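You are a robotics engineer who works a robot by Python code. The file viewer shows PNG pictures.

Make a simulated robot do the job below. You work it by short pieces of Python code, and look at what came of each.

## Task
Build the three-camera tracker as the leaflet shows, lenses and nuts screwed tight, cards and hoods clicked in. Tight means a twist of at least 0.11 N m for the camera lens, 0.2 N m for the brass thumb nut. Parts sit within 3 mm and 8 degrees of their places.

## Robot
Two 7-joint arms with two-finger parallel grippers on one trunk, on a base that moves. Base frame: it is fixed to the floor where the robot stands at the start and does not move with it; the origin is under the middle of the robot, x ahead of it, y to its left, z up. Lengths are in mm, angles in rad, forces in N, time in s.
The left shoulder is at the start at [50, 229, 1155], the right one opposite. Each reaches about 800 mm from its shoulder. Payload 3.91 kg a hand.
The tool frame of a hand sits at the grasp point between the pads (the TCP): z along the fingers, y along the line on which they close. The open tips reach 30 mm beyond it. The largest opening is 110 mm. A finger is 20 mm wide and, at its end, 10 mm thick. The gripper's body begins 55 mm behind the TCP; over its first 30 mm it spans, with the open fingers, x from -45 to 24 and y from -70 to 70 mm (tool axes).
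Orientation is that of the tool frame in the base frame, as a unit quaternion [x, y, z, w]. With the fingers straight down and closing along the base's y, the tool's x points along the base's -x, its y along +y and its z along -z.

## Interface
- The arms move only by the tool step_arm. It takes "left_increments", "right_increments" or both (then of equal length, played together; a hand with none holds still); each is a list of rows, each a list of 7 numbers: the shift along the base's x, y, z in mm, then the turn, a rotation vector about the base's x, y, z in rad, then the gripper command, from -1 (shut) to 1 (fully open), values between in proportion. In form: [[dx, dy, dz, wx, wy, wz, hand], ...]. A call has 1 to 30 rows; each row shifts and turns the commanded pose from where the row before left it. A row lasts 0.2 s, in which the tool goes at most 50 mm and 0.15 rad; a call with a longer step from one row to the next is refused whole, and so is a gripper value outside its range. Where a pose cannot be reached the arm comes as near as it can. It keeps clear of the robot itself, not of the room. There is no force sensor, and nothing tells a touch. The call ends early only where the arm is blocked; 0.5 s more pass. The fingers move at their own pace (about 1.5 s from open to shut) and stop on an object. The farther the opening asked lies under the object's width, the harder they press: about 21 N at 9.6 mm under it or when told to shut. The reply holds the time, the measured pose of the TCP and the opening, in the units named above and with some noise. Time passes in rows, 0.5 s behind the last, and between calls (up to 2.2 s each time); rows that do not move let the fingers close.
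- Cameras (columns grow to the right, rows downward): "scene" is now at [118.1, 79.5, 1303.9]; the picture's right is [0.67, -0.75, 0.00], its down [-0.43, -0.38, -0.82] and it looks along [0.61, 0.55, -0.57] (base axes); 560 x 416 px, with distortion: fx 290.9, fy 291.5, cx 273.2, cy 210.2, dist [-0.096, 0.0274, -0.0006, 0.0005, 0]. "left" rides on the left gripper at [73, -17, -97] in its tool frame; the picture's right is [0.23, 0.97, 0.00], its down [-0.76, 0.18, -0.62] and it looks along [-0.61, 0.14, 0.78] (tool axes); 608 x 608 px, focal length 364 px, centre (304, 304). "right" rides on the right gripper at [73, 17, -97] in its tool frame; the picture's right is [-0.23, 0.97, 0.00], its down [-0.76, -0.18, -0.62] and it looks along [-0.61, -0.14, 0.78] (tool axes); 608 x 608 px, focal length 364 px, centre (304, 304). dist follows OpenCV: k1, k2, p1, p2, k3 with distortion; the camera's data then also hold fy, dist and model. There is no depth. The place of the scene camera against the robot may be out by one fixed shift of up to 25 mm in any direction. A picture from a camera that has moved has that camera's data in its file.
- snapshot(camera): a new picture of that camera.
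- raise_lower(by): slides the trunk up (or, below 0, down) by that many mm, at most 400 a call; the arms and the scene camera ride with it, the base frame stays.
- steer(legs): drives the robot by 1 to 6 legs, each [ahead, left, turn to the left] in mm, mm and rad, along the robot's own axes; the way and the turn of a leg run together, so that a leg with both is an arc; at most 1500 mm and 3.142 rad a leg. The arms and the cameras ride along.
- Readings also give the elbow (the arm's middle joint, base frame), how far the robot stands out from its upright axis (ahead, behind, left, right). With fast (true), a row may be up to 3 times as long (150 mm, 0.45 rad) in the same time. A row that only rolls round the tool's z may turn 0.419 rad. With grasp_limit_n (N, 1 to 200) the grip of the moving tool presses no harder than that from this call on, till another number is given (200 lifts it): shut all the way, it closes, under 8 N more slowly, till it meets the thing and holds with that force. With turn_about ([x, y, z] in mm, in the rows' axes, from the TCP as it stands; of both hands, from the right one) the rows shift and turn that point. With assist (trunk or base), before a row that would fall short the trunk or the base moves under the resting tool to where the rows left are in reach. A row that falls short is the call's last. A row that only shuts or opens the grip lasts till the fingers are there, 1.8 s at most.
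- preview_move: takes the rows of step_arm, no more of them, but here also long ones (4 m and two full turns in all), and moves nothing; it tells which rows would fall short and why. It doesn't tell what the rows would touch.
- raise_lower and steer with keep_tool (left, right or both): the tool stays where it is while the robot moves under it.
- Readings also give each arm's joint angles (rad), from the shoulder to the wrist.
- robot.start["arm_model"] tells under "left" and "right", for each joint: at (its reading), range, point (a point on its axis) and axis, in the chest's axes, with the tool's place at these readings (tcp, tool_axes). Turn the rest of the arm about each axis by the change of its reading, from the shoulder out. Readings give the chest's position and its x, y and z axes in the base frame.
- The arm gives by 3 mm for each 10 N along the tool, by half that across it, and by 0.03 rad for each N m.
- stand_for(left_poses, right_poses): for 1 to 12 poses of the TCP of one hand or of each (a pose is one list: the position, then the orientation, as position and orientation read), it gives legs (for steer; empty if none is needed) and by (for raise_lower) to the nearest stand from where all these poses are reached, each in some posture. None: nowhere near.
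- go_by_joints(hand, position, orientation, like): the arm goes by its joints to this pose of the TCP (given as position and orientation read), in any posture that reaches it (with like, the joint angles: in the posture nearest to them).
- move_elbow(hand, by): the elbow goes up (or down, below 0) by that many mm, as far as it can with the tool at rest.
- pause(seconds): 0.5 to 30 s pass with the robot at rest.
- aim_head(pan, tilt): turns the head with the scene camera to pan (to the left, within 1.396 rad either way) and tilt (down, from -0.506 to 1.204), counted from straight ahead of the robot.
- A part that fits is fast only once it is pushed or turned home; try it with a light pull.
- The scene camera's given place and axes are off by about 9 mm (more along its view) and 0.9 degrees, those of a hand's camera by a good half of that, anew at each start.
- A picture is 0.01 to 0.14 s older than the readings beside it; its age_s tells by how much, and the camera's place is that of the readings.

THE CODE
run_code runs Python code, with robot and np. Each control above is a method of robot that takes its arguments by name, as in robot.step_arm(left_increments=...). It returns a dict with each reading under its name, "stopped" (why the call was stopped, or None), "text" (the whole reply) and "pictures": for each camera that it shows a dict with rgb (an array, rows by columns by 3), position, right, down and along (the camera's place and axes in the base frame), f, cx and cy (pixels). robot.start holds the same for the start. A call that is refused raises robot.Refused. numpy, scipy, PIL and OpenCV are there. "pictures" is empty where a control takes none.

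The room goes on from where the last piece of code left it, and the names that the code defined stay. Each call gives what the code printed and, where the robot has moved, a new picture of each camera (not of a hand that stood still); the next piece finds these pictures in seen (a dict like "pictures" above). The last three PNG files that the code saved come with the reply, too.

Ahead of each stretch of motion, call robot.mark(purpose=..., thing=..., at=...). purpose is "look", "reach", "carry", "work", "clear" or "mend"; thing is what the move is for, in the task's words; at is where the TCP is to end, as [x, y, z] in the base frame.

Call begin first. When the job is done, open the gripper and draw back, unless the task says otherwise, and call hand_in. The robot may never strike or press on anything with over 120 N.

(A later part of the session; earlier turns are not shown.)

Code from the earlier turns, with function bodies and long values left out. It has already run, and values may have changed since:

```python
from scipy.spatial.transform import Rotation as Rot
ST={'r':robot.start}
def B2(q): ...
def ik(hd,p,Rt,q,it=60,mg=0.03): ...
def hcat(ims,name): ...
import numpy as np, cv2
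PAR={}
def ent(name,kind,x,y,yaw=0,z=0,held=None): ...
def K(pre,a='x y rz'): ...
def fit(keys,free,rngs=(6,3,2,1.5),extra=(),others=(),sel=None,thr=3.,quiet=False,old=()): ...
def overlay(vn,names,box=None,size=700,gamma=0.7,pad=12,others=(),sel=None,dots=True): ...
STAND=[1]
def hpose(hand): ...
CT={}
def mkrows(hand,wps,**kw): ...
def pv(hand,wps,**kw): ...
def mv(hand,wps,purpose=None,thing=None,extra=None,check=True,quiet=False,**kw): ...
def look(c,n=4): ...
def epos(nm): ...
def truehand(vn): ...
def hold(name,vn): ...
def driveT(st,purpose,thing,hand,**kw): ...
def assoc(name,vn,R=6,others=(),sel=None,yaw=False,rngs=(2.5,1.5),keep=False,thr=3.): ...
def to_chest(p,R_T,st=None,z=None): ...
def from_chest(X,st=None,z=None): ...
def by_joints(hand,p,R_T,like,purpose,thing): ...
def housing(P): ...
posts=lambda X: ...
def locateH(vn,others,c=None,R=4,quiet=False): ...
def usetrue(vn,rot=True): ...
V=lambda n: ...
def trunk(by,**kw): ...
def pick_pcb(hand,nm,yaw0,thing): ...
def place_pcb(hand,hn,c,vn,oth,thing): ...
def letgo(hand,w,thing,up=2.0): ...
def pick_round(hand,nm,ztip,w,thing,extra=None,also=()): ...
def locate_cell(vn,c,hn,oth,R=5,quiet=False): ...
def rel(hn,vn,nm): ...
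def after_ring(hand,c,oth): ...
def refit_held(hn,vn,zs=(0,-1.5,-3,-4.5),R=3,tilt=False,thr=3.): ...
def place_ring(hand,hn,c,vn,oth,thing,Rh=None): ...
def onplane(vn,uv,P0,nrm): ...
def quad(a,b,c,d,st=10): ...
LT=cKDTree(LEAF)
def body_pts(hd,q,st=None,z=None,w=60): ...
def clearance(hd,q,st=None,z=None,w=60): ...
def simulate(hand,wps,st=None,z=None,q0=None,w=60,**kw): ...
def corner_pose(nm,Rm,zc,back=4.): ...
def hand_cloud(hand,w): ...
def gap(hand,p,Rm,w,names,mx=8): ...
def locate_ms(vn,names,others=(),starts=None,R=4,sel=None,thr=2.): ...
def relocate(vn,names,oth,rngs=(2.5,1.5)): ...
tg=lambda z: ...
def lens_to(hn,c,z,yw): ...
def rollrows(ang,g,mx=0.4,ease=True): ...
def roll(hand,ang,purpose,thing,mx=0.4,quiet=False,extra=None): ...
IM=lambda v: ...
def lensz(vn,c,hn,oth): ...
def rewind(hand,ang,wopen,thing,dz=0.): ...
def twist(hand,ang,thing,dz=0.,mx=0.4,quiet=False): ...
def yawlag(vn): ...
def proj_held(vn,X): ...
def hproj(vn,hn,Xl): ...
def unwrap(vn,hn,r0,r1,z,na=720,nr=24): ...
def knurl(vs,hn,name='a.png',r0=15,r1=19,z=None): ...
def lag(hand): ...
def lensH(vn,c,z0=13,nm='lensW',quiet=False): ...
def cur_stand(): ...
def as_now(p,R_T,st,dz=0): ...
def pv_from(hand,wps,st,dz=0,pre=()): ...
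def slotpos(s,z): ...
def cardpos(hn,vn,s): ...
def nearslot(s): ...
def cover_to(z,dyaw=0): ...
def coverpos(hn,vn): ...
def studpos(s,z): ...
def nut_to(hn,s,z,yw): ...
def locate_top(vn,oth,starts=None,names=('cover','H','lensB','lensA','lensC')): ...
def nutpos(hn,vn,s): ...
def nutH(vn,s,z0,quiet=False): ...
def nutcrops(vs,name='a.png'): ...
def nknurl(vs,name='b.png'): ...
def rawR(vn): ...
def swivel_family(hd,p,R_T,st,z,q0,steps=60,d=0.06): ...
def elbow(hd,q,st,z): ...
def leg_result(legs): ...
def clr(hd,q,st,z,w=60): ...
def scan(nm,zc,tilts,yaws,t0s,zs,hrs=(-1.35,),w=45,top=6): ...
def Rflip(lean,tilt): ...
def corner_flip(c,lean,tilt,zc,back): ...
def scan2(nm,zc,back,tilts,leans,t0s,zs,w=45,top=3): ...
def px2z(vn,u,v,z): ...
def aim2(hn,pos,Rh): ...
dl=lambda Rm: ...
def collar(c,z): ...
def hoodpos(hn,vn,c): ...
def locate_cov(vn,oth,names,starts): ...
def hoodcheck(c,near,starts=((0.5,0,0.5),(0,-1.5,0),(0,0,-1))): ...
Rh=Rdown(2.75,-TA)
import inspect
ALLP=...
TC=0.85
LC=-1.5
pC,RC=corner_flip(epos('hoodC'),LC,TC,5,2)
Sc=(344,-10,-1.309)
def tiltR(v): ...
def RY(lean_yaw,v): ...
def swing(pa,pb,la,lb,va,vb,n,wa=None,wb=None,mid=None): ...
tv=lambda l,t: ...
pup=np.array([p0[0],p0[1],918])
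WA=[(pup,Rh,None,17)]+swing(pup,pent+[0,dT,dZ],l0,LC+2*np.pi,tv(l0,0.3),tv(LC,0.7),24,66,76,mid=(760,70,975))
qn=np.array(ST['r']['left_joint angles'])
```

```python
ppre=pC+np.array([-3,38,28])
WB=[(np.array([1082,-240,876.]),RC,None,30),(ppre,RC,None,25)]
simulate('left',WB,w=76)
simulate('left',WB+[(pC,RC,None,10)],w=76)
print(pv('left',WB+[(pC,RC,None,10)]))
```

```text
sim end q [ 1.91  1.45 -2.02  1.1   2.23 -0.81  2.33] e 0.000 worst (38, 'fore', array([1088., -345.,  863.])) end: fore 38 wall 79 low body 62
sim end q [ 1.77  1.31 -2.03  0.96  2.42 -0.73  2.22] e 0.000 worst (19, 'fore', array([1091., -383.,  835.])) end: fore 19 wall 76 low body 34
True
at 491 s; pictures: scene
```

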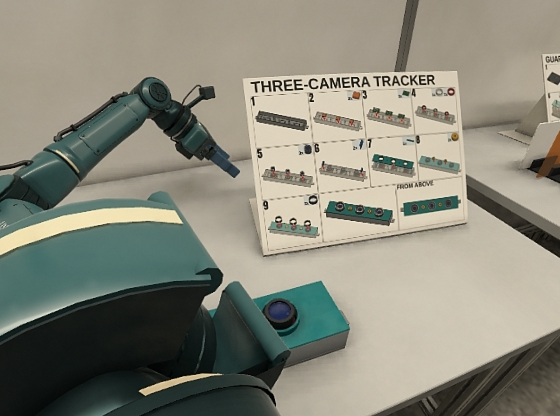

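```python
mv('left',WB,'reach','black hood')
qn=np.array(ST['r']['left_joint angles'])
print(clr('left',qn,None,None,76))
simulate('left',[(pC,RC,None,10)],w=76)
for a,x in zip('xyz',dl(RC)): PAR['st%d.%s'%(STAND[0],a)]=float(x)
vs=look('left',6)
overlay(vs,['hoodC'],box=(100,50,550,450),size=800)
```

```text
t=494.3 left p=[1083.4  -345.17  862.84] yaw=1.645 err=[-4.7  -0.6   0.13] rerr=[0.001, 0.0017, 0.0019] w=76.2 q=[1.82, 1.47, -1.9, 1.14, 2.18, -0.81, 2.38] elbow=[ 889.   33. 1006.] chest z=1000
(np.float64(37.552827736609146), np.float64(84.35658100636624), np.float64(61.718133265930874), 'fore')
sim end q [ 1.7   1.32 -1.91  0.96  2.36 -0.75  2.25] e 0.000 worst (20, 'fore', array([1091., -383.,  835.])) end: fore 20 wall 76 low body 34
at 494 s; pictures: scene, left
```

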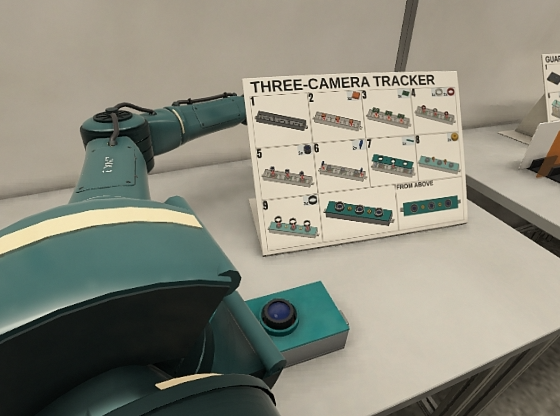

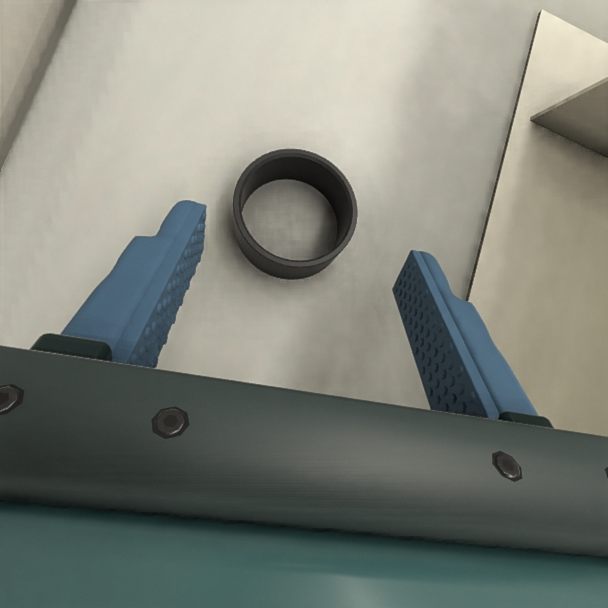

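```python
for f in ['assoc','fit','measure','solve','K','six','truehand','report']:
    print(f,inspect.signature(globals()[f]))
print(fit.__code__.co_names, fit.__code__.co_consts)
im0=overlay(vs,['hoodC'],box=(180,100,420,340),size=700)
hcat([im0],'o.png')
print(truehand(vs) if False else '')
```

```text
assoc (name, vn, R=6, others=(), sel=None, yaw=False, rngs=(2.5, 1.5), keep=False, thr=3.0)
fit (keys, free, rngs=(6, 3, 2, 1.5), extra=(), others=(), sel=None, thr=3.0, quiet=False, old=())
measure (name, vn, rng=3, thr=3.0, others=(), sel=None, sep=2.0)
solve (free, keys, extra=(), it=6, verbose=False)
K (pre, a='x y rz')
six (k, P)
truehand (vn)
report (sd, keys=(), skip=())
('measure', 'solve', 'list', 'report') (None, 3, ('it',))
at 494 s; pictures: o.png
```

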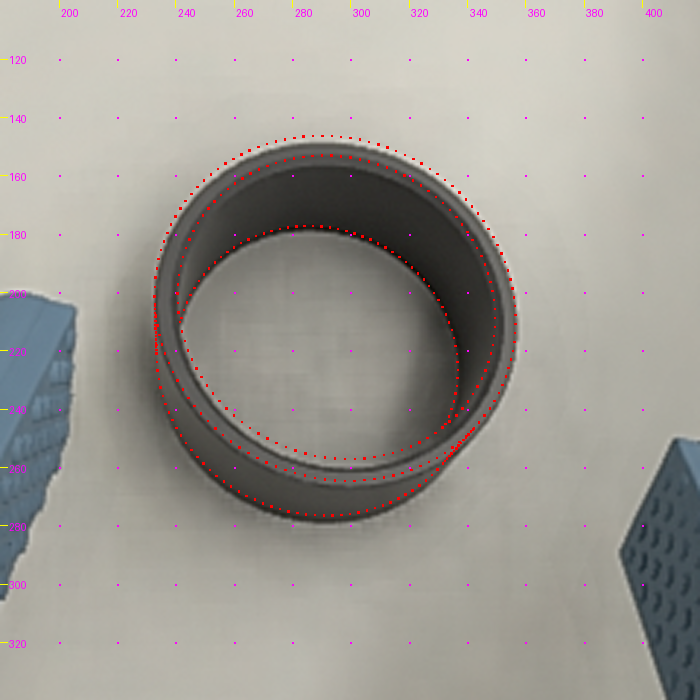

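```python
print(assoc('hoodC',vs,R=4))
fit([('hoodC',vs)],K('hoodC','x y z'),rngs=(2.5,1.5,1.5))
print(epos('hoodC'), truehand(vs)[0], hpose('left')[0], CT['left'][0], dl(RC))
im0=overlay(vs,['hoodC'],box=(180,100,420,340),size=700)
hcat([im0],'o.png')
```

```text
[1091.69 -394.28    0.      0.      0.      0.  ]
hoodC.x=1091.70(0.05) hoodC.y=-393.94(0.10) hoodC.z=0.72(0.19)
hoodC/l209:297,0.15
[1091.7  -393.94  808.25] [1083.88 -351.92  865.9 ] [1083.88 -351.92  865.9 ] [1088.1  -344.58  862.71] [ 0.48 -6.74  3.06]
at 494 s; pictures: o.png
```

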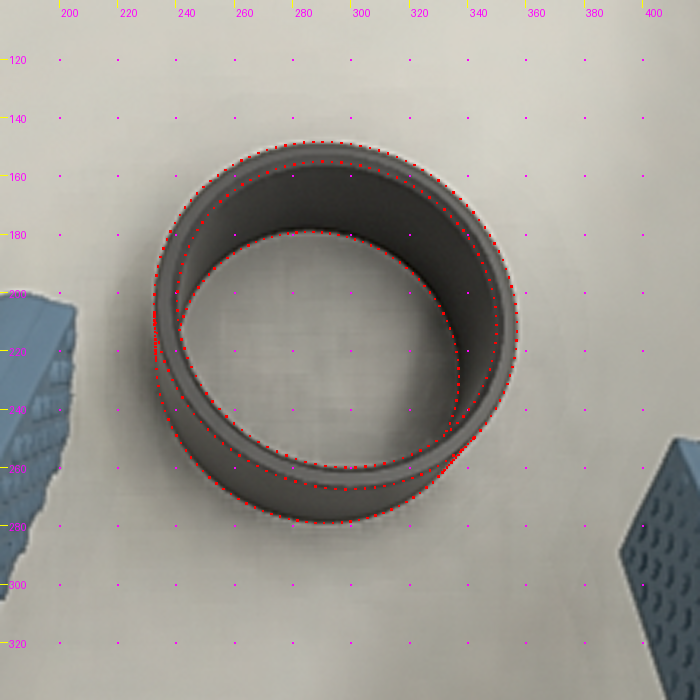

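```python
usetrue(vs,False)
pC,RC=corner_flip(epos('hoodC'),LC,TC,5,2)
print(pC, CT['left'][0])
mv('left',[(pC,RC,70,12)],'reach','black hood')
qn=np.array(ST['r']['left_joint angles'])
print(clr('left',qn,None,None,70))
vg=look('left',6)
c0=epos('hoodC').copy()
print(assoc('hoodC',vg,R=4))
fit([('hoodC',vg)],K('hoodC','x y z'),rngs=(2.5,1.5,1.5))
print(epos('hoodC')-c0, 'hand-target',truehand(vg)[0]-corner_flip(epos('hoodC'),LC,TC,5,2)[0])
hcat([overlay(vg,['hoodC'],box=(160,140,460,440),size=700)],'o.png')
```

```text
[1090.79 -381.11  835.43] [1083.88 -351.92  865.9 ]
t=495.8 left p=[1091.62 -381.28  834.94] yaw=1.645 err=[ 0.83 -0.17 -0.5 ] rerr=[-0.0008, 0.001, 0.0022] w=70.2 q=[1.72, 1.35, -1.95, 1.0, 2.37, -0.73, 2.24] elbow=[ 892.   -3. 1008.] chest z=1003
(np.float64(27.474541404883112), np.float64(79.73636049760898), np.float64(30.79114965254371), 'fore')
[1092.5  -395.07    0.72    0.      0.      0.  ]
hoodC.x=1091.81(0.05) hoodC.y=-394.57(0.06) hoodC.z=1.07(0.14)
hoodC/l210:222,0.71
[ 0.11 -0.63  0.35] hand-target [ 0.72  0.46 -0.84]
at 496 s; pictures: scene, left, o.png
```

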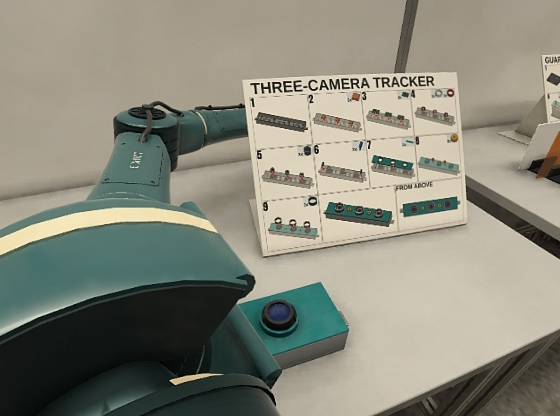

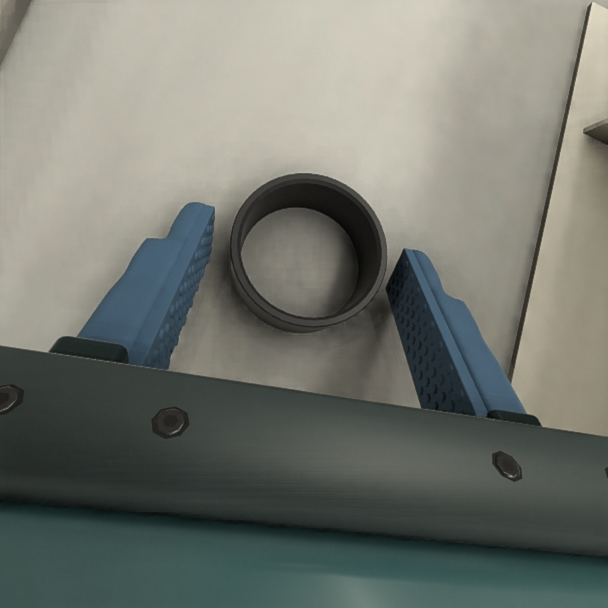

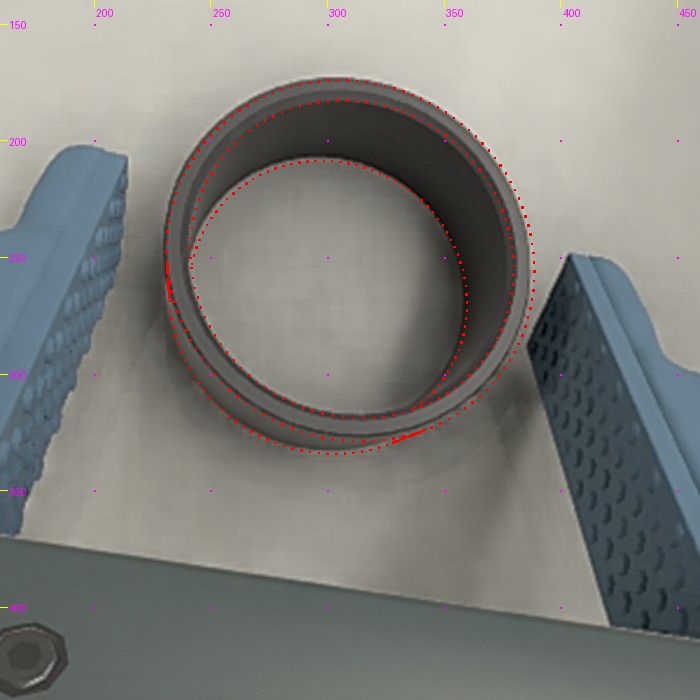

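```python
mv('left',[(None,None,0,10)],'reach','black hood',ease=False)
vg2=look('left',6)
c0=epos('hoodC').copy()
ent('hoodCt','hood',c0[0],c0[1],0,1.0)
print(assoc('hoodCt',vg2,R=5))
fit([('hoodCt',vg2)],K('hoodCt','x y z'),rngs=(2.5,1.5,1.5))
print(epos('hoodCt')-c0)
hcat([overlay(vg2,['hoodCt'],box=(160,140,460,440),size=700)],'o.png')
```

```text
t=496.9 left p=[1091.54 -381.34  835.03] yaw=1.645 err=[ 0.75 -0.23 -0.4 ] rerr=[-0.0009, 0.0006, 0.0023] w=55.2 q=[1.72, 1.35, -1.95, 1.0, 2.37, -0.73, 2.24] elbow=[ 892.   -3. 1008.] chest z=1003
[1092.56 -394.96    1.      0.      0.      0.  ]
hoodCt.x=1092.56(0.05) hoodCt.y=-395.09(0.07) hoodCt.z=0.66(0.15)
hoodCt/l211:272,0.25
[ 0.76 -0.52 -0.41]
at 497 s; pictures: scene, left, o.png
```

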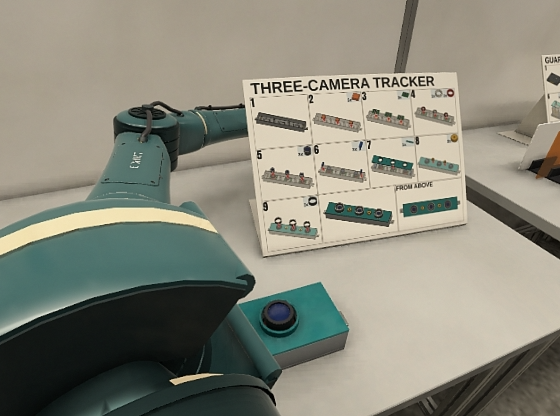

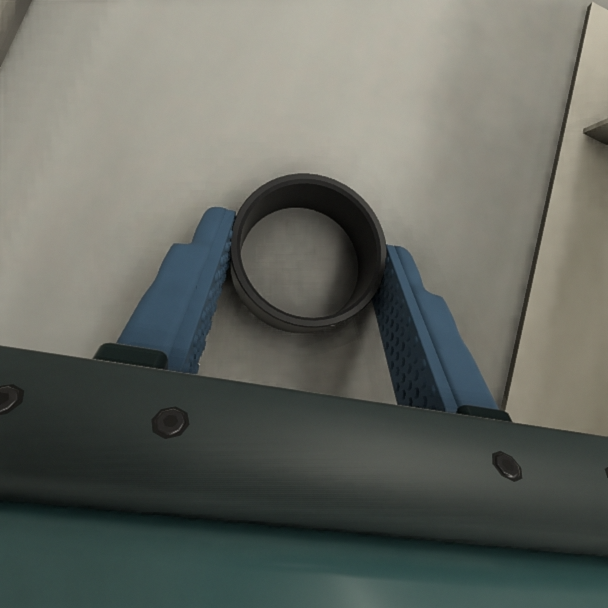

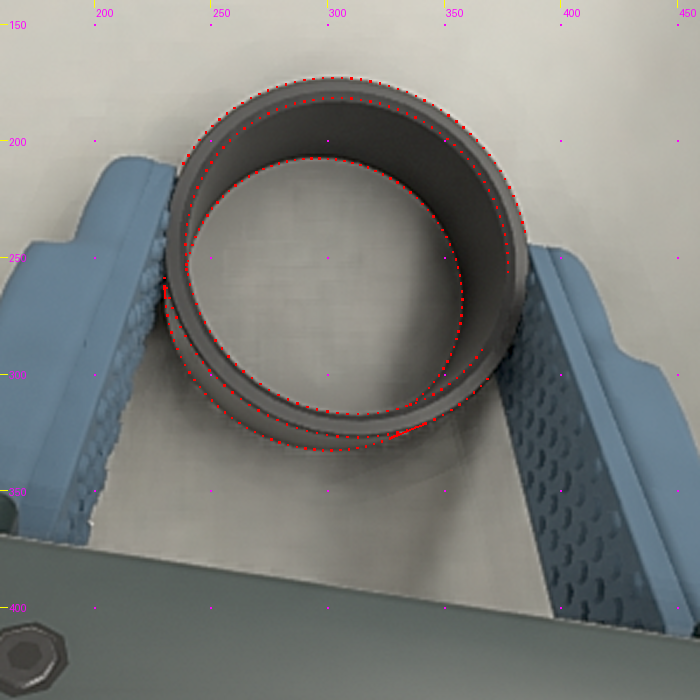

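```python
hn=hold('hoodCt',vg2); print(hn)
usetrue(vg2,False)
qn=np.array(ST['r']['left_joint angles'])
for t0 in (200,250,300):
    for lean in (-2.0,-2.2,-2.4,-2.6,-2.8):
        Rm=Rflip(lean,TC); p=aim2(hn,collar(-1,44.5),Rm)
        st=(344,t0,-1.309)
        pc,Rc=to_chest(p,Rm,st=st,z=1003)
        q,e=ik('left',pc,Rc,qn.copy(),it=150)
        print(t0,lean,np.round(p),np.round(q,2),'%.3f'%e,np.round(clr('left',q,st,1003,66)[:3]),gap('left',p,Rm,66,['cover','nutB','hoodA'],mx=20))
```

```text
hoodCth [11.094, -0.04, -28.066, 0.01, -0.851, -1.62]
hoodCth
Traceback (most recent call last):
  File "code225", line 8, in <module>
    pc,Rc=to_chest(p,Rm,st=st,z=1003)
          ~~~~~~~~^^^^^^^^^^^^^^^^^^^
  File "code47", line 6, in to_chest
    Q=Rot.from_euler('z',-st[2]);return Q.apply(np.array(p,float)-[st[0],st[1],z]),(Q*asR(R_T)).as_matrix()
                                                ~~~~~~~~^^^^^^^^^
ValueError: setting an array element with a sequence. The requested array has an inhomogeneous shape after 1 dimensions. The detected shape was (2,) + inhomogeneous part.
at 497 s; pictures: none, as the robot has not moved
```

```python
print(aim2(hn,collar(-1,44.5),Rflip(-2.4,TC)))
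for t0 in (200,250,300):
    for lean in (-2.0,-2.2,-2.4,-2.6,-2.8):
        p,Rm=aim2(hn,collar(-1,44.5),Rflip(lean,TC))
        st=(344,t0,-1.309)
        pc,Rc=to_chest(p,Rm,st=st,z=1003)
        q,e=ik('left',pc,Rc,qn.copy(),it=150)
        print(t0,lean,np.round(p),np.round(q,2),'%.3f'%e,np.round(clr('left',q,st,1003,66)[:3]),gap('left',p,Rm,66,['cover','nutB','hoodA'],mx=20))
```

```text
(array([ 677.92, -117.99,  878.88]), Rotation.from_matrix(array([[-0.49, -0.68, -0.55],
                            [-0.45,  0.74, -0.51],
                            [ 0.75,  0.  , -0.66]])))
200 -2.0 [ 673. -115.  879.] [-0.15  2.34 -0.19  2.43  2.09  0.06  2.97] 0.000 [119. 359.  78.] {'cover': 6.5, 'nutB': 16.5, 'hoodA': 7.5}
200 -2.2 [ 676. -116.  879.] [ 1.92  1.58 -1.91  2.33  1.73 -0.74  2.93] 0.000 [118. 286.  78.] {'cover': 6.5, 'nutB': 13.5, 'hoodA': 7.5}
200 -2.4 [ 678. -118.  879.] [ 1.92  1.53 -1.92  2.21  2.02 -0.81  2.54] 0.000 [103. 283.  78.] {'cover': 6.5, 'nutB': 9.5, 'hoodA': 14.0}
200 -2.6 [ 680. -120.  879.] [ 1.9   1.47 -1.92  2.09  2.22 -0.92  2.24] 0.000 [ 91. 281.  78.] {'cover': 6.5, 'nutB': 6.5}
200 -2.8 [ 681. -123.  879.] [ 1.87  1.38 -1.9   1.97  2.36 -1.06  2.  ] 0.000 [ 80. 280.  78.] {'cover': 6.5, 'nutB': 4.5}
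250 -2.0 [ 673. -115.  879.] [ 2.44  1.35 -2.54  2.16  1.83 -0.53  2.97] 0.134 [102. 284.  75.] {'cover': 6.5, 'nutB': 16.5, 'hoodA': 7.5}
250 -2.2 [ 676. -116.  879.] [ 1.92  1.39 -1.95  2.18  1.75 -0.67  2.95] 0.000 [118. 280.  78.] {'cover': 6.5, 'nutB': 13.5, 'hoodA': 7.5}
250 -2.4 [ 678. -118.  879.] [ 1.9   1.36 -1.93  2.06  2.06 -0.75  2.53] 0.000 [103. 280.  78.] {'cover': 6.5, 'nutB': 9.5, 'hoodA': 14.0}
250 -2.6 [ 680. -120.  879.] [ 1.87  1.3  -1.92  1.93  2.28 -0.88  2.2 ] 0.000 [ 91. 281.  78.] {'cover': 6.5, 'nutB': 6.5}
250 -2.8 [ 681. -123.  879.] [ 1.84  1.22 -1.9   1.8   2.42 -1.04  1.96] 0.000 [ 80. 284.  78.] {'cover': 6.5, 'nutB': 4.5}
300 -2.0 [ 673. -115.  879.] [ 2.36  1.08 -2.54  2.01  1.97 -0.37  2.97] 0.102 [108. 299.  77.] {'cover': 6.5, 'nutB': 16.5, 'hoodA': 7.5}
300 -2.2 [ 676. -116.  879.] [ 1.91  1.23 -1.96  2.01  1.81 -0.62  2.91] 0.000 [118. 284.  78.] {'cover': 6.5, 'nutB': 13.5, 'hoodA': 7.5}
300 -2.4 [ 678. -118.  879.] [ 1.87  1.19 -1.93  1.89  2.14 -0.72  2.47] 0.000 [103. 285.  78.] {'cover': 6.5, 'nutB': 9.5, 'hoodA': 14.0}
300 -2.6 [ 680. -120.  879.] [ 1.84  1.14 -1.91  1.75  2.35 -0.87  2.15] 0.000 [ 91. 289.  78.] {'cover': 6.5, 'nutB': 6.5}
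300 -2.8 [ 681. -123.  879.] [ 1.8   1.06 -1.88  1.6   2.47 -1.05  1.91] 0.000 [ 80. 295.  78.] {'cover': 6.5, 'nutB': 4.5}
at 497 s; pictures: none, as the robot has not moved
```

```python
p0=CT['left'][0]
WL_=[(p0+[0,4,16],RC,None,10),(p0+[0,30,45],RC,None,20)]
simulate('left',WL_,w=56)
mv('left',WL_,'carry','black hood')
Sd=(344,250,-1.309)
driveT(Sd,'carry','black hood','left')
print(cur_stand(),STAND)
```

```text
sim end q [ 1.88  1.43 -1.94  1.07  2.2  -0.85  2.36] e 0.000 worst (21, 'fore', array([1092., -377.,  851.])) end: fore 31 wall 85 low body 79
t=498.1 left p=[1093.09 -350.67  880.41] yaw=1.643 err=[1.55 0.67 0.37] rerr=[0.0004, 0.0011, 0.0003] w=55.2 q=[1.86, 1.46, -1.9, 1.1, 2.18, -0.85, 2.37] elbow=[ 890.   29. 1012.] chest z=1003
leg [-250.18   66.24    0.  ] stop None  chest T [ 343.61  248.59 1003.4 ] hrel -1.3065 [209.8, 371.4, -0.876] [-0.  0.  1.]
t=500.1 left p=[1092.43  -84.35  877.77] yaw=1.648 err=[ 0.98  7.37 -2.26] rerr=[-0.0005, 0.0015, 0.0016] w=55.2 q=[1.86, 1.46, -1.91, 1.09, 2.18, -0.85, 2.36] elbow=[ 887.  288. 1011.] chest z=1003
t=500.1 right p=[  42.72 -125.99  842.2 ] yaw=-0.559 err=[ 1.99 -1.9  -0.2 ] rerr=[0.0012, -0.0012, -0.0018] w=40.0 q=[2.16, 1.74, -1.99, 2.31, 1.61, -1.76, -0.15] elbow=[-169.   85.  976.] chest z=1003
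(np.float64(343.60985221401313), np.float64(248.5892183129913), np.float64(-1.3064549521841633)) [10]
at 500 s; pictures: scene, right, left
```

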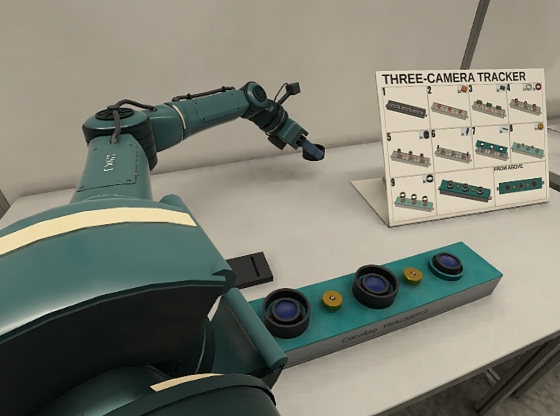

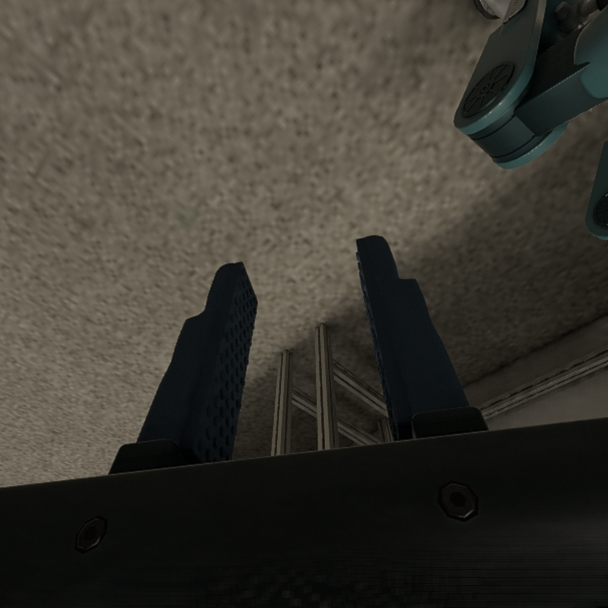

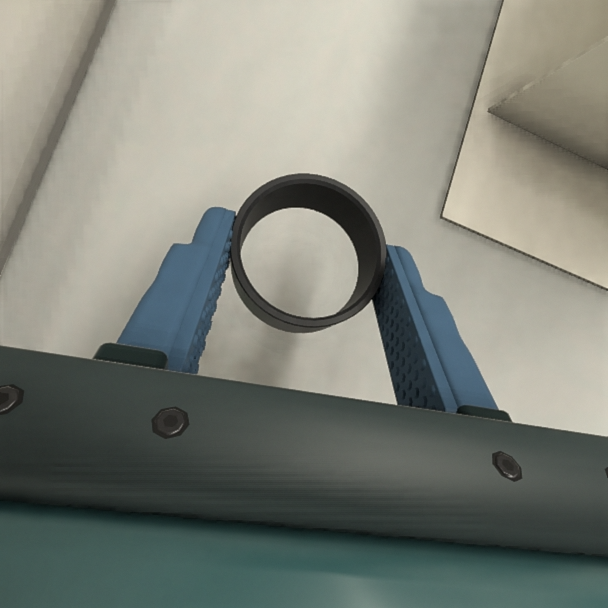

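```python
LP=-2.4
Rh=Rflip(LP,TC)
p0=CT['left'][0].copy()
cor=dl(Rh)-dl(RC)
ph_,_=aim2(hn,collar(-1,69),Rh); ph_=ph_-cor
print(cor,ph_)
def bez(pa,m1,m2,pb,Ra,Rb,n):
    out=[]; rv=(Rb*Ra.inv()).as_rotvec()
    for k in range(1,n+1):
        u=k/n; s=u*u*(3-2*u)
        p=(1-s)**3*pa+3*s*(1-s)**2*np.array(m1)+3*s*s*(1-s)*np.array(m2)+s**3*pb
        out.append((p,Rot.from_rotvec(rv*s)*Ra,None,140))
    return out
WC=bez(p0,(960,-20,925),(740,-60,945),ph_,RC,Rh,16)
rows,_,_,_=mkrows('left',WC,ease=False); print(len(rows), np.round(np.linalg.norm(np.array(rows)[:,:3],axis=1)))
simulate('left',WC,w=56,ease=False)
print(min(LT.query(w_[0]+w_[1].apply([0,0,20]))[0] for w_ in WC))
print(pv('left',WC,ease=False))
```

```text
[-5.46  2.18  0.  ] [ 683.38 -120.17  903.38]
16 [ 5. 15. 23. 31. 37. 42. 44. 45. 43. 39. 34. 28. 21. 15.  9.  3.]
sim end q [ 1.9   1.36 -1.86  2.04  2.09 -0.82  2.54] e 0.000 worst (67, 'finger', array([817., -63., 926.])) end: body 109 wall 280 low body 102
91.23837550396908
True
at 500 s; pictures: scene
```

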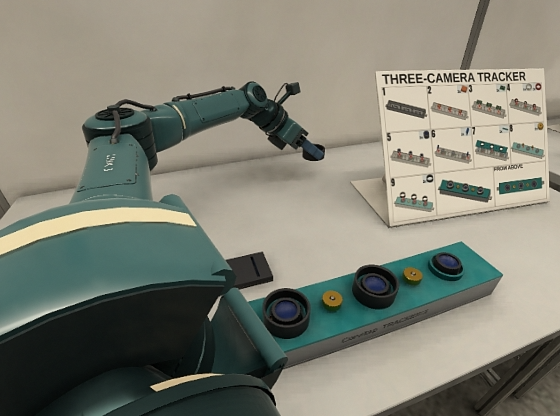

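```python
mv('left',WC,'carry','black hood',ease=False)
for a,x in zip('xyz',dl(Rh)+[-1,-2,0]): PAR['st%d.%s'%(STAND[0],a)]=float(x)
oth=[hn]+ALLP
vl=look('left',8)
hcat([overlay(vl,['cover','H','lensC','nutB','hoodA',hn],box=(0,0,608,460),size=1000,others=oth)],'o.png')
```

```text
t=504.2 left p=[ 684.4  -113.44  900.51] yaw=0.742 err=[ 1.02  6.73 -2.88] rerr=[-0.0014, -0.0012, 0.0026] w=55.2 q=[1.89, 1.38, -1.84, 2.06, 2.08, -0.82, 2.55] elbow=[ 890.  268. 1023.] chest z=1003
at 504 s; pictures: scene, left, o.png
```

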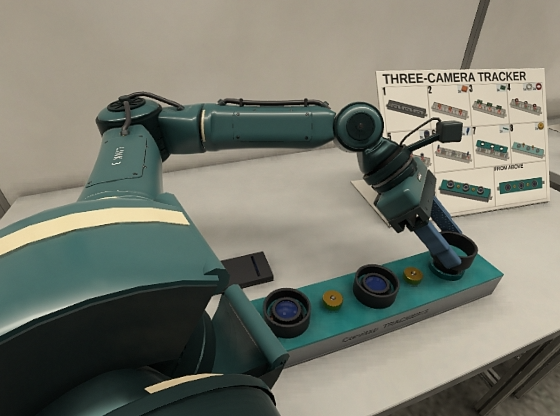

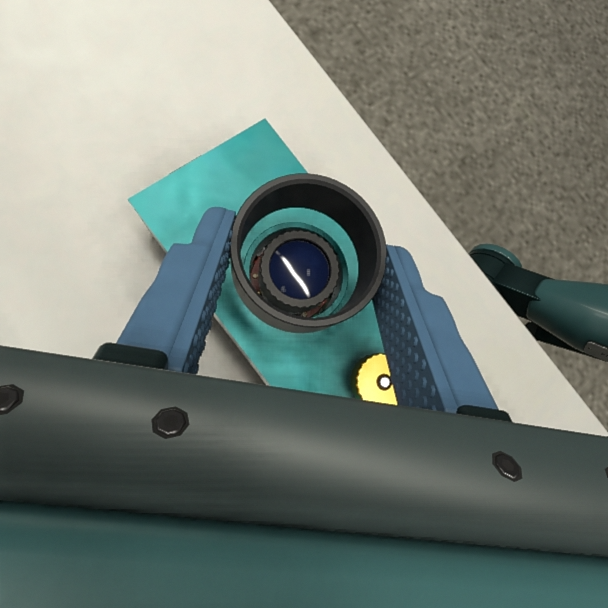

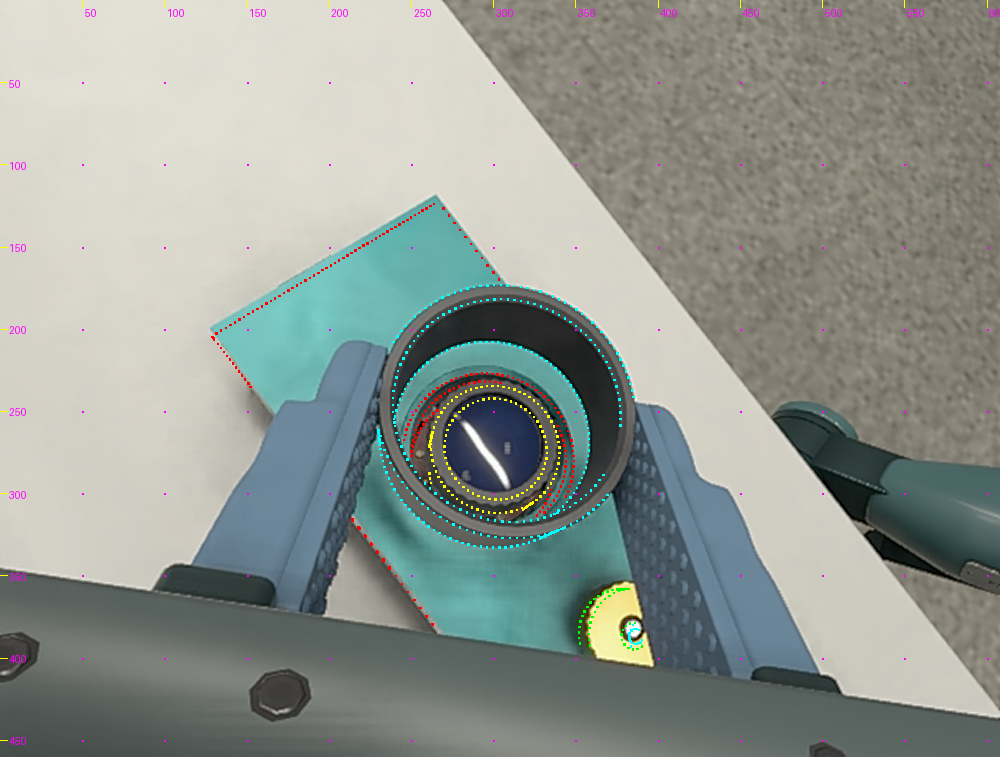

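```python
NEAR=['lensC','nutB']
vl,off=hoodcheck(-1,NEAR,starts=((1.5,1.5,0),(0.7,1.8,0),(1.2,1.2,-1),(0,0,0)))
hcat([overlay(vl,['cover','H','lensC','nutB','hoodA',hn],box=(110,100,450,420),size=1000,others=oth)],'o.png')
```

```text
start (1.5, 1.5, 0) -> [1.09, 0.775, -0.068, 0.008, 0.002, -0.0] score 217 res 0.30
  start (0.7, 1.8, 0) -> [1.09, 0.775, -0.068, 0.008, 0.002, -0.0] score 217 res 0.30
  start (1.2, 1.2, -1) -> [1.091, 0.772, -0.067, 0.008, 0.002, -0.0] score 217 res 0.30
  start (0, 0, 0) -> [1.09, 0.775, -0.068, 0.008, 0.002, -0.0] score 217 res 0.30
l213 [0.755, 0.858, -0.289, 0.006, -0.0, -0.002] ['0.32', '0.46', '0.35']
hood from collar [ 1.3  -0.26 68.79] lean [0.0038, -0.0116]
true rot err [0.0047, -0.0014, 0.0008] true pos err [-4.21  1.8  -0.16]
at 504 s; pictures: o.png
```

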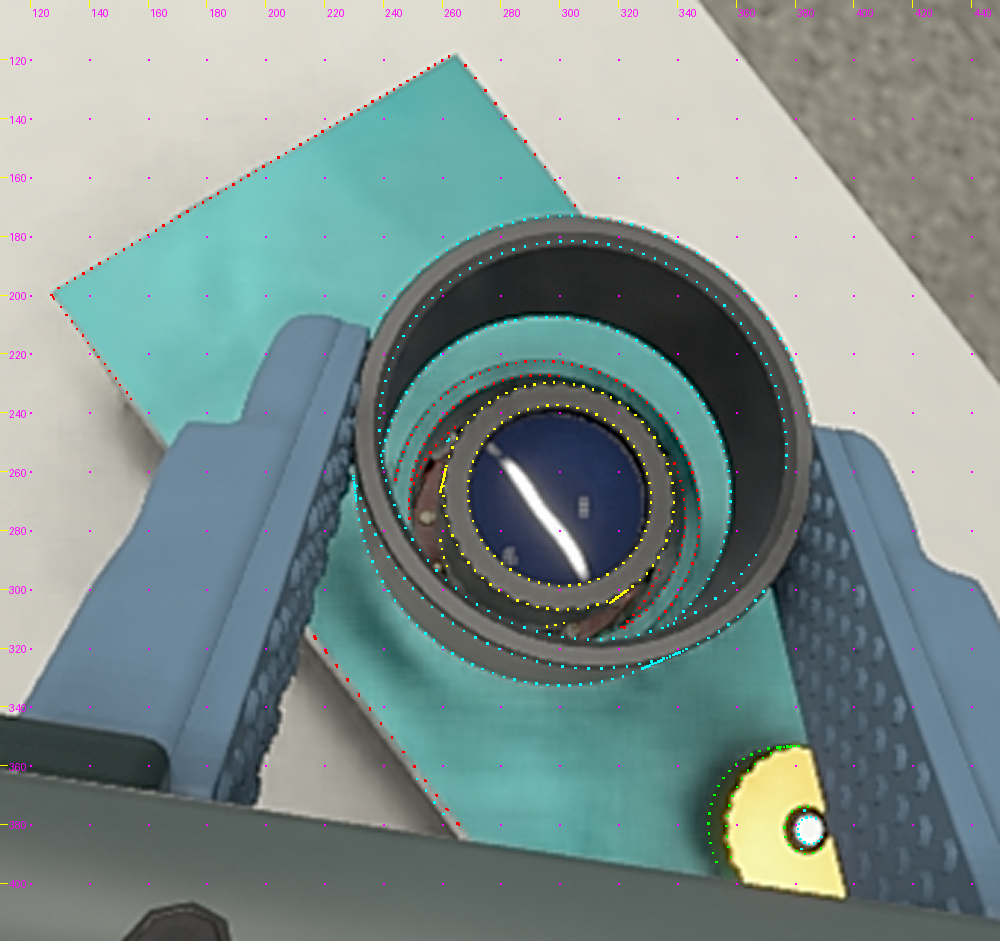

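```python
usetrue(vl,False)
p1,_=aim2(hn,collar(-1,56.5),Rh)
print(p1-CT['left'][0])
mv('left',[(p1,Rh,None,6)],'carry','black hood')
vl,off=hoodcheck(-1,NEAR,starts=((1,0.8,0),(0,0,0),(1,1,-1)))
hcat([overlay(vl,['cover','H','lensC','nutB','hoodA',hn],box=(110,90,450,410),size=1000,others=oth)],'o.png')
```

```text
[ -1.26   0.38 -12.34]
t=505.3 left p=[ 677.53 -119.98  891.07] yaw=0.743 err=[-0.39 -1.99  0.19] rerr=[0.0, -0.0009, 0.0022] w=55.2 q=[1.87, 1.38, -1.86, 2.06, 2.06, -0.79, 2.54] elbow=[ 883.  267. 1018.] chest z=1003
  start (1, 0.8, 0) -> [1.043, 1.428, 0.837, 0.006, -0.0, -0.0] score 211 res 0.32
  start (0, 0, 0) -> [1.043, 1.427, 0.838, 0.006, -0.0, -0.0] score 211 res 0.32
  start (1, 1, -1) -> [1.047, 1.432, 0.823, 0.006, -0.0, -0.0] score 210 res 0.32
l214 [1.101, 1.545, 0.47, 0.005, 0.0, -0.002] ['0.29', '0.48', '0.34']
hood from collar [ 0.71  0.27 57.08] lean [0.0044, -0.0115]
true rot err [0.0046, -0.0008, 0.0002] true pos err [0.69 0.15 0.63]
at 505 s; pictures: scene, left, o.png
```

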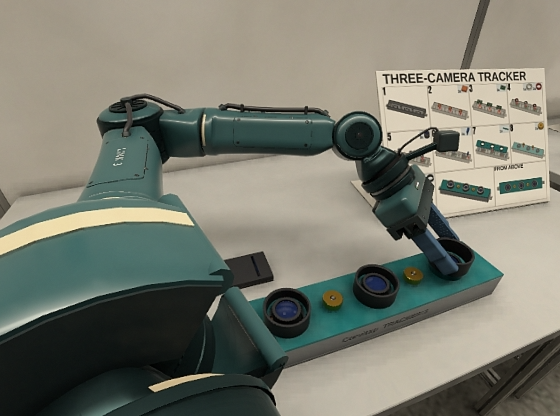

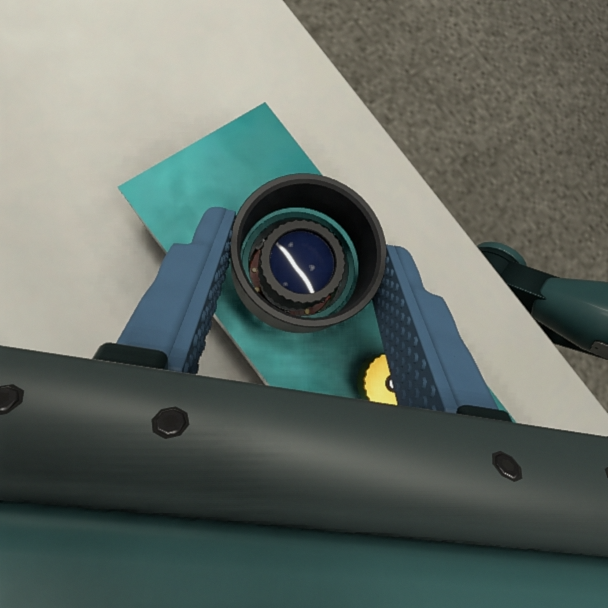

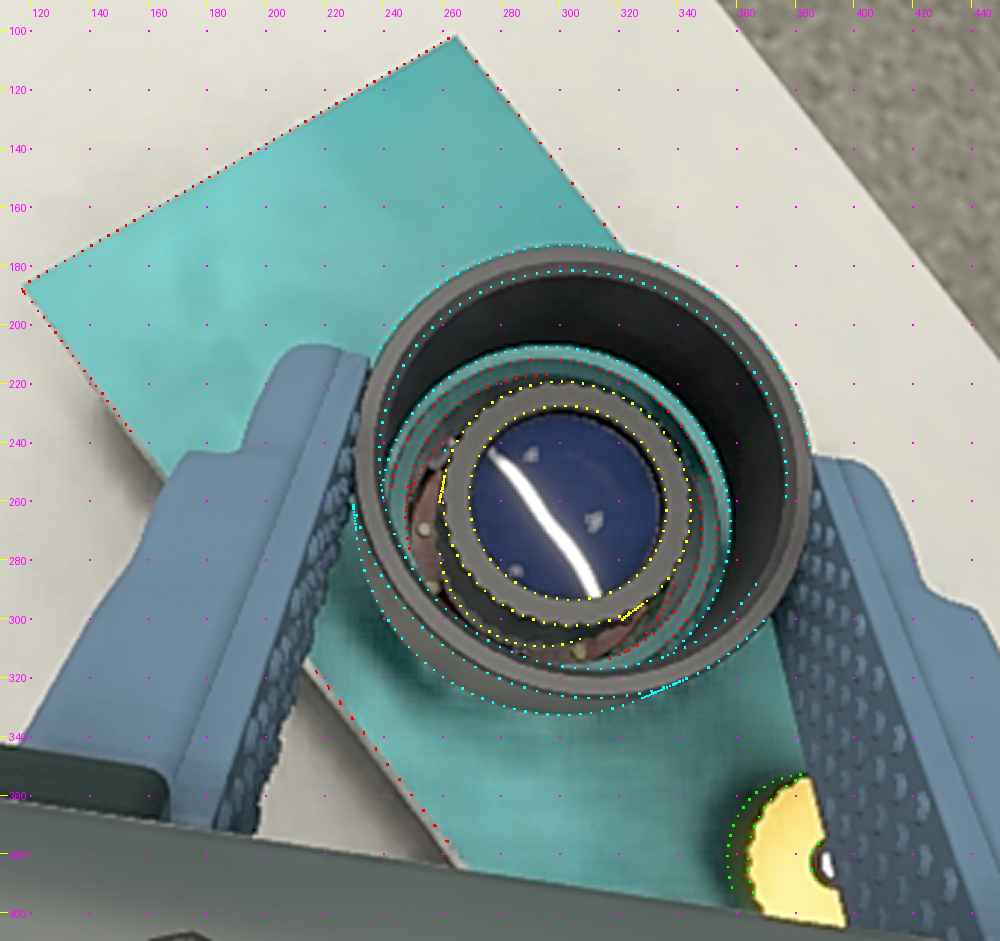

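```python
usetrue(vl,False)
p1,_=aim2(hn,collar(-1,49.5),Rh)
print(p1-CT['left'][0])
mv('left',[(p1,Rh,None,3.5)],'carry','black hood')
vl,off=hoodcheck(-1,NEAR,starts=((1,1.4,0.5),(0,0,0),(1,1,-1)))
hcat([overlay(vl,['cover','H','lensC','nutB','hoodA',hn],box=(100,80,450,410),size=1000,others=oth)],'o.png')
```

```text
[-0.69 -0.15 -7.63]
t=506.3 left p=[ 677.13 -119.18  883.01] yaw=0.745 err=[-0.79 -1.19 -0.87] rerr=[-0.0004, 0.0003, 0.0034] w=55.2 q=[1.85, 1.38, -1.86, 2.07, 2.05, -0.77, 2.53] elbow=[ 887.  269. 1016.] chest z=1002
  start (1, 1.4, 0.5) -> [0.601, 0.664, 0.768, 0.006, -0.0, 0.0] score 210 res 0.33
  start (0, 0, 0) -> [0.601, 0.666, 0.766, 0.006, -0.0, 0.0] score 210 res 0.33
  start (1, 1, -1) -> [0.587, 0.721, 0.681, 0.006, -0.0, 0.001] score 209 res 0.34
l215 [0.701, 0.786, 0.365, 0.004, 0.001, -0.002] ['0.27', '0.55', '0.57']
hood from collar [-0.18  0.25 48.95] lean [0.0061, -0.0108]
true rot err [0.0039, 0.0009, 0.0016] true pos err [-0.17  0.16 -0.52]
at 506 s; pictures: scene, left, o.png
```

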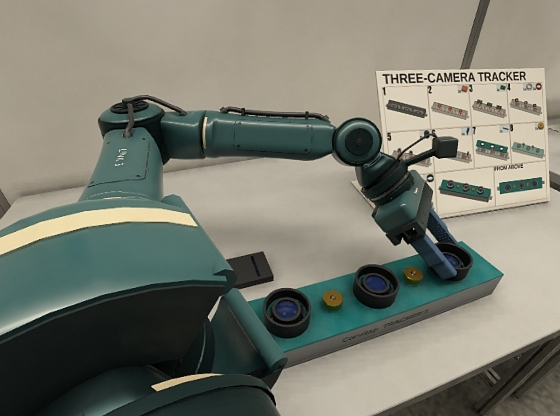

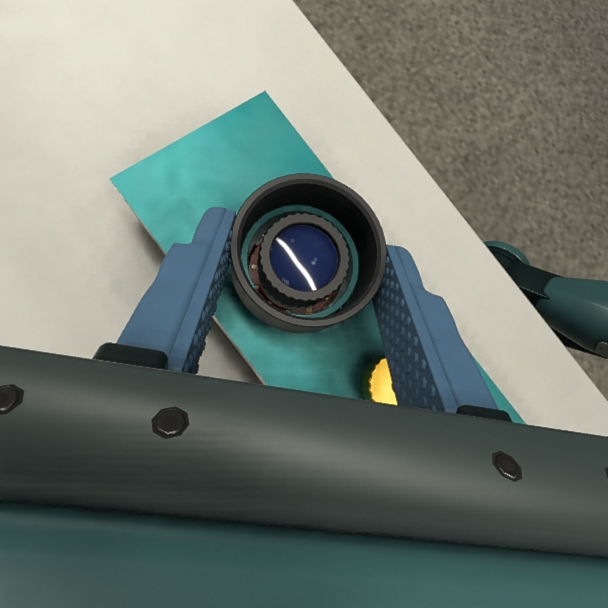

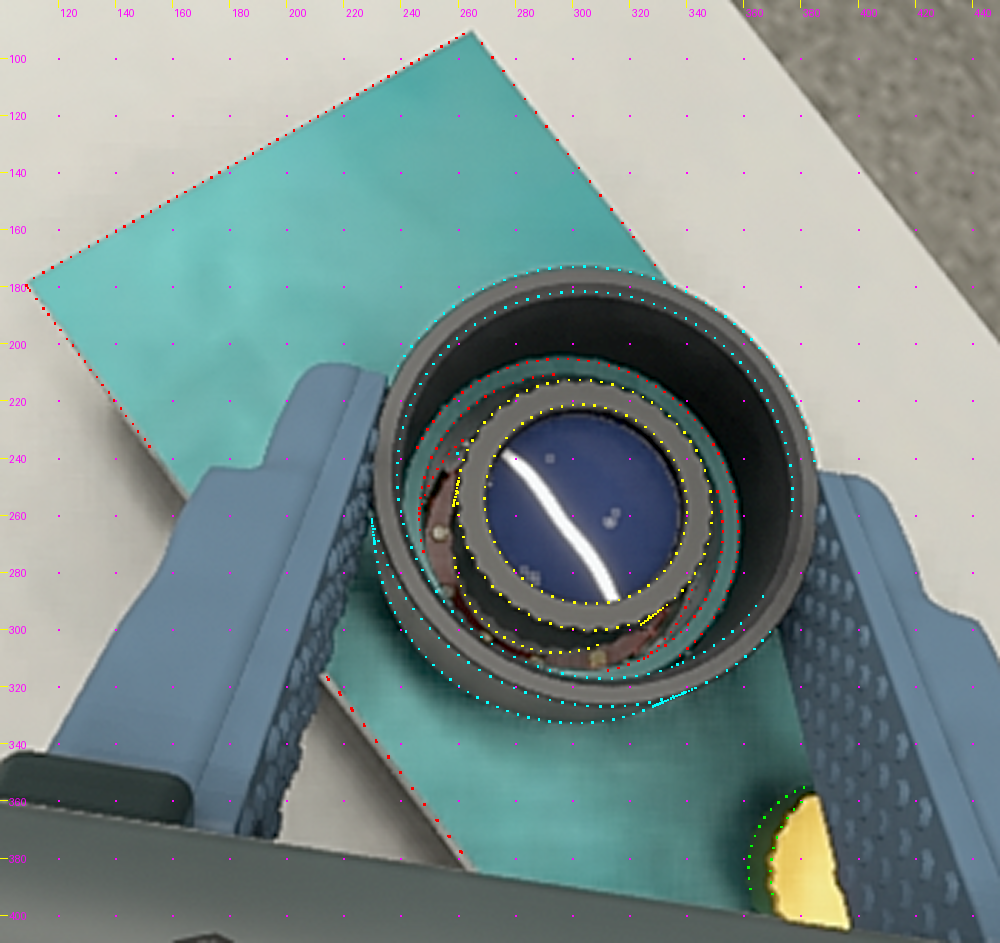

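```python
usetrue(vl,False)
fw=np.array([np.cos(LP),np.sin(LP),0])
pa,_=aim2(hn,collar(-1,45.0),Rh)
pb,_=aim2(hn,collar(-1,39.6),Rh); pb=pb+1.6*fw
mv('left',[(pa,Rh,None,2.2),(pb,Rh,None,2.0),(pb,Rh,None,2.0)],'work','black hood',ease=False)
vl,off=hoodcheck(-1,NEAR,starts=((0.7,0.8,0.5),(0,0,0),(1,1,-1),(1,1,2)))
hcat([overlay(vl,['cover','H','lensC','nutB','hoodA',hn],box=(90,70,450,410),size=1000,others=oth)],'o.png')
```

```text
t=507.6 left p=[ 677.66 -121.46  878.71] yaw=0.747 err=[ 0.93 -2.39  4.72] rerr=[-0.0027, 0.0033, 0.0056] w=55.2 q=[1.83, 1.38, -1.87, 2.06, 2.06, -0.76, 2.52] elbow=[ 890.  267. 1019.] chest z=1002
  start (0.7, 0.8, 0.5) -> [0.435, 2.284, 0.753, 0.008, -0.001, -0.003] score 232 res 0.28
  start (0, 0, 0) -> [0.435, 2.284, 0.751, 0.008, -0.001, -0.003] score 232 res 0.28
  start (1, 1, -1) -> [0.435, 2.283, 0.747, 0.008, -0.001, -0.003] score 232 res 0.27
  start (1, 1, 2) -> [0.434, 2.285, 0.751, 0.008, -0.001, -0.003] score 232 res 0.28
l216 [0.496, 2.479, 0.306, 0.006, 0.0, -0.005] ['0.27', '0.50', '0.55']
hood from collar [ 0.12 -0.09 44.6 ] lean [0.0085, -0.0099]
true rot err [0.003, 0.0034, 0.001] true pos err [1.38 0.91 4.99]
at 508 s; pictures: scene, left, o.png
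```

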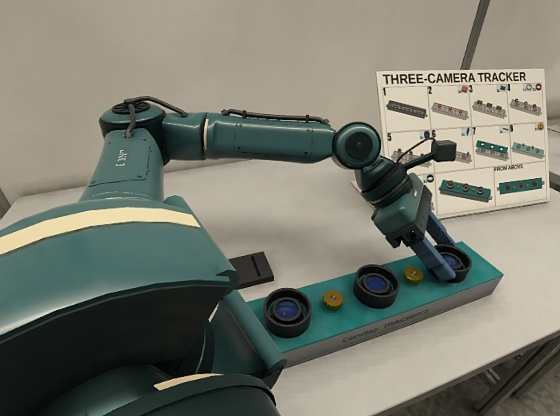

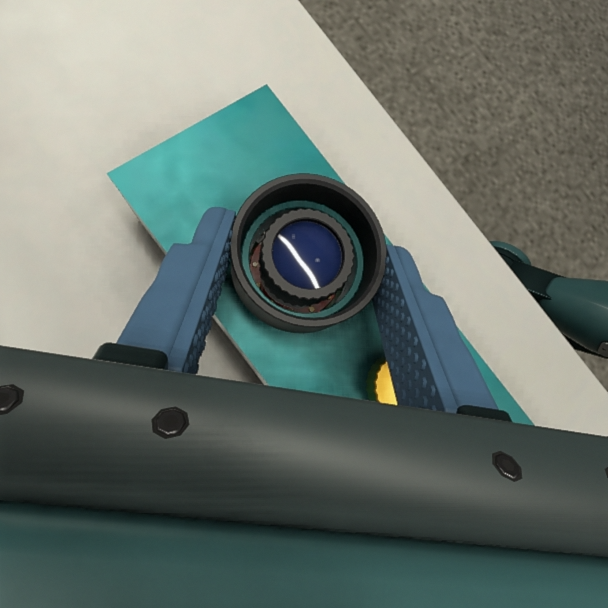

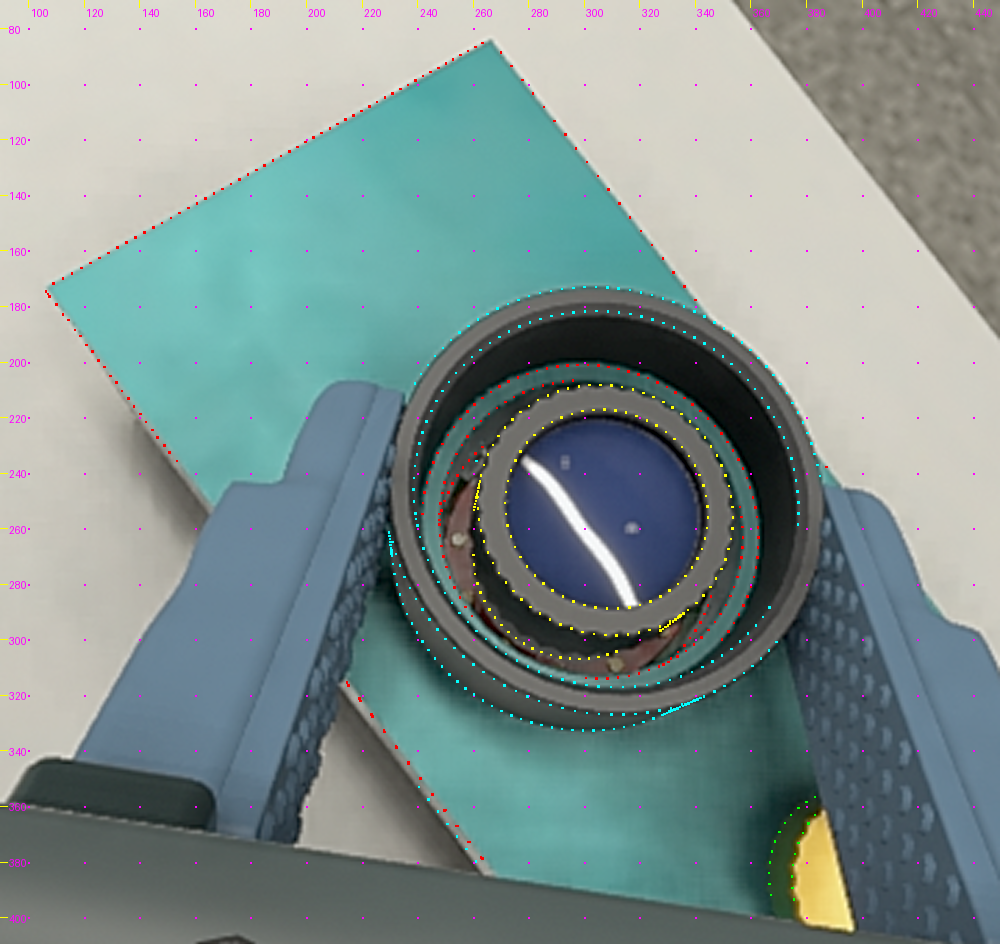

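```python
ptrue=truehand(vl)[0].copy()
pp=ptrue+np.array([0,0,1.5])-0.5*fw
mv('left',[(pp,Rh,None,2.5),(pp,Rh,None,2.0)],'work','black hood',ease=False)
vl,off=hoodcheck(-1,NEAR,starts=((0.5,2,0.5),(0,0,0),(1,1,-1)))
hcat([overlay(vl,['cover','H','lensC','nutB','hoodA',hn],box=(90,70,450,410),size=800,others=oth)],'o.png')
```

```text
t=508.5 left p=[ 676.68 -120.02  879.23] yaw=0.749 err=[-1.81 -2.2  -1.24] rerr=[0.0002, 0.0044, 0.0039] w=55.2 q=[1.83, 1.38, -1.86, 2.07, 2.05, -0.76, 2.52] elbow=[ 887.  268. 1014.] chest z=1003
  start (0.5, 2, 0.5) -> [1.152, 1.009, 0.289, 0.007, -0.002, -0.001] score 232 res 0.28
  start (0, 0, 0) -> [1.152, 1.009, 0.289, 0.007, -0.002, -0.001] score 232 res 0.28
  start (1, 1, -1) -> [1.155, 1.001, 0.295, 0.007, -0.002, -0.001] score 232 res 0.28
l217 [1.254, 1.203, -0.242, 0.004, -0.002, -0.004] ['0.28', '0.55', '0.72']
hood from collar [ 0.09 -0.12 44.51] lean [0.008, -0.0109]
true rot err [0.004, 0.0028, -0.0004] true pos err [-0.4  -0.41 -1.57]
at 509 s; pictures: scene, o.png
```

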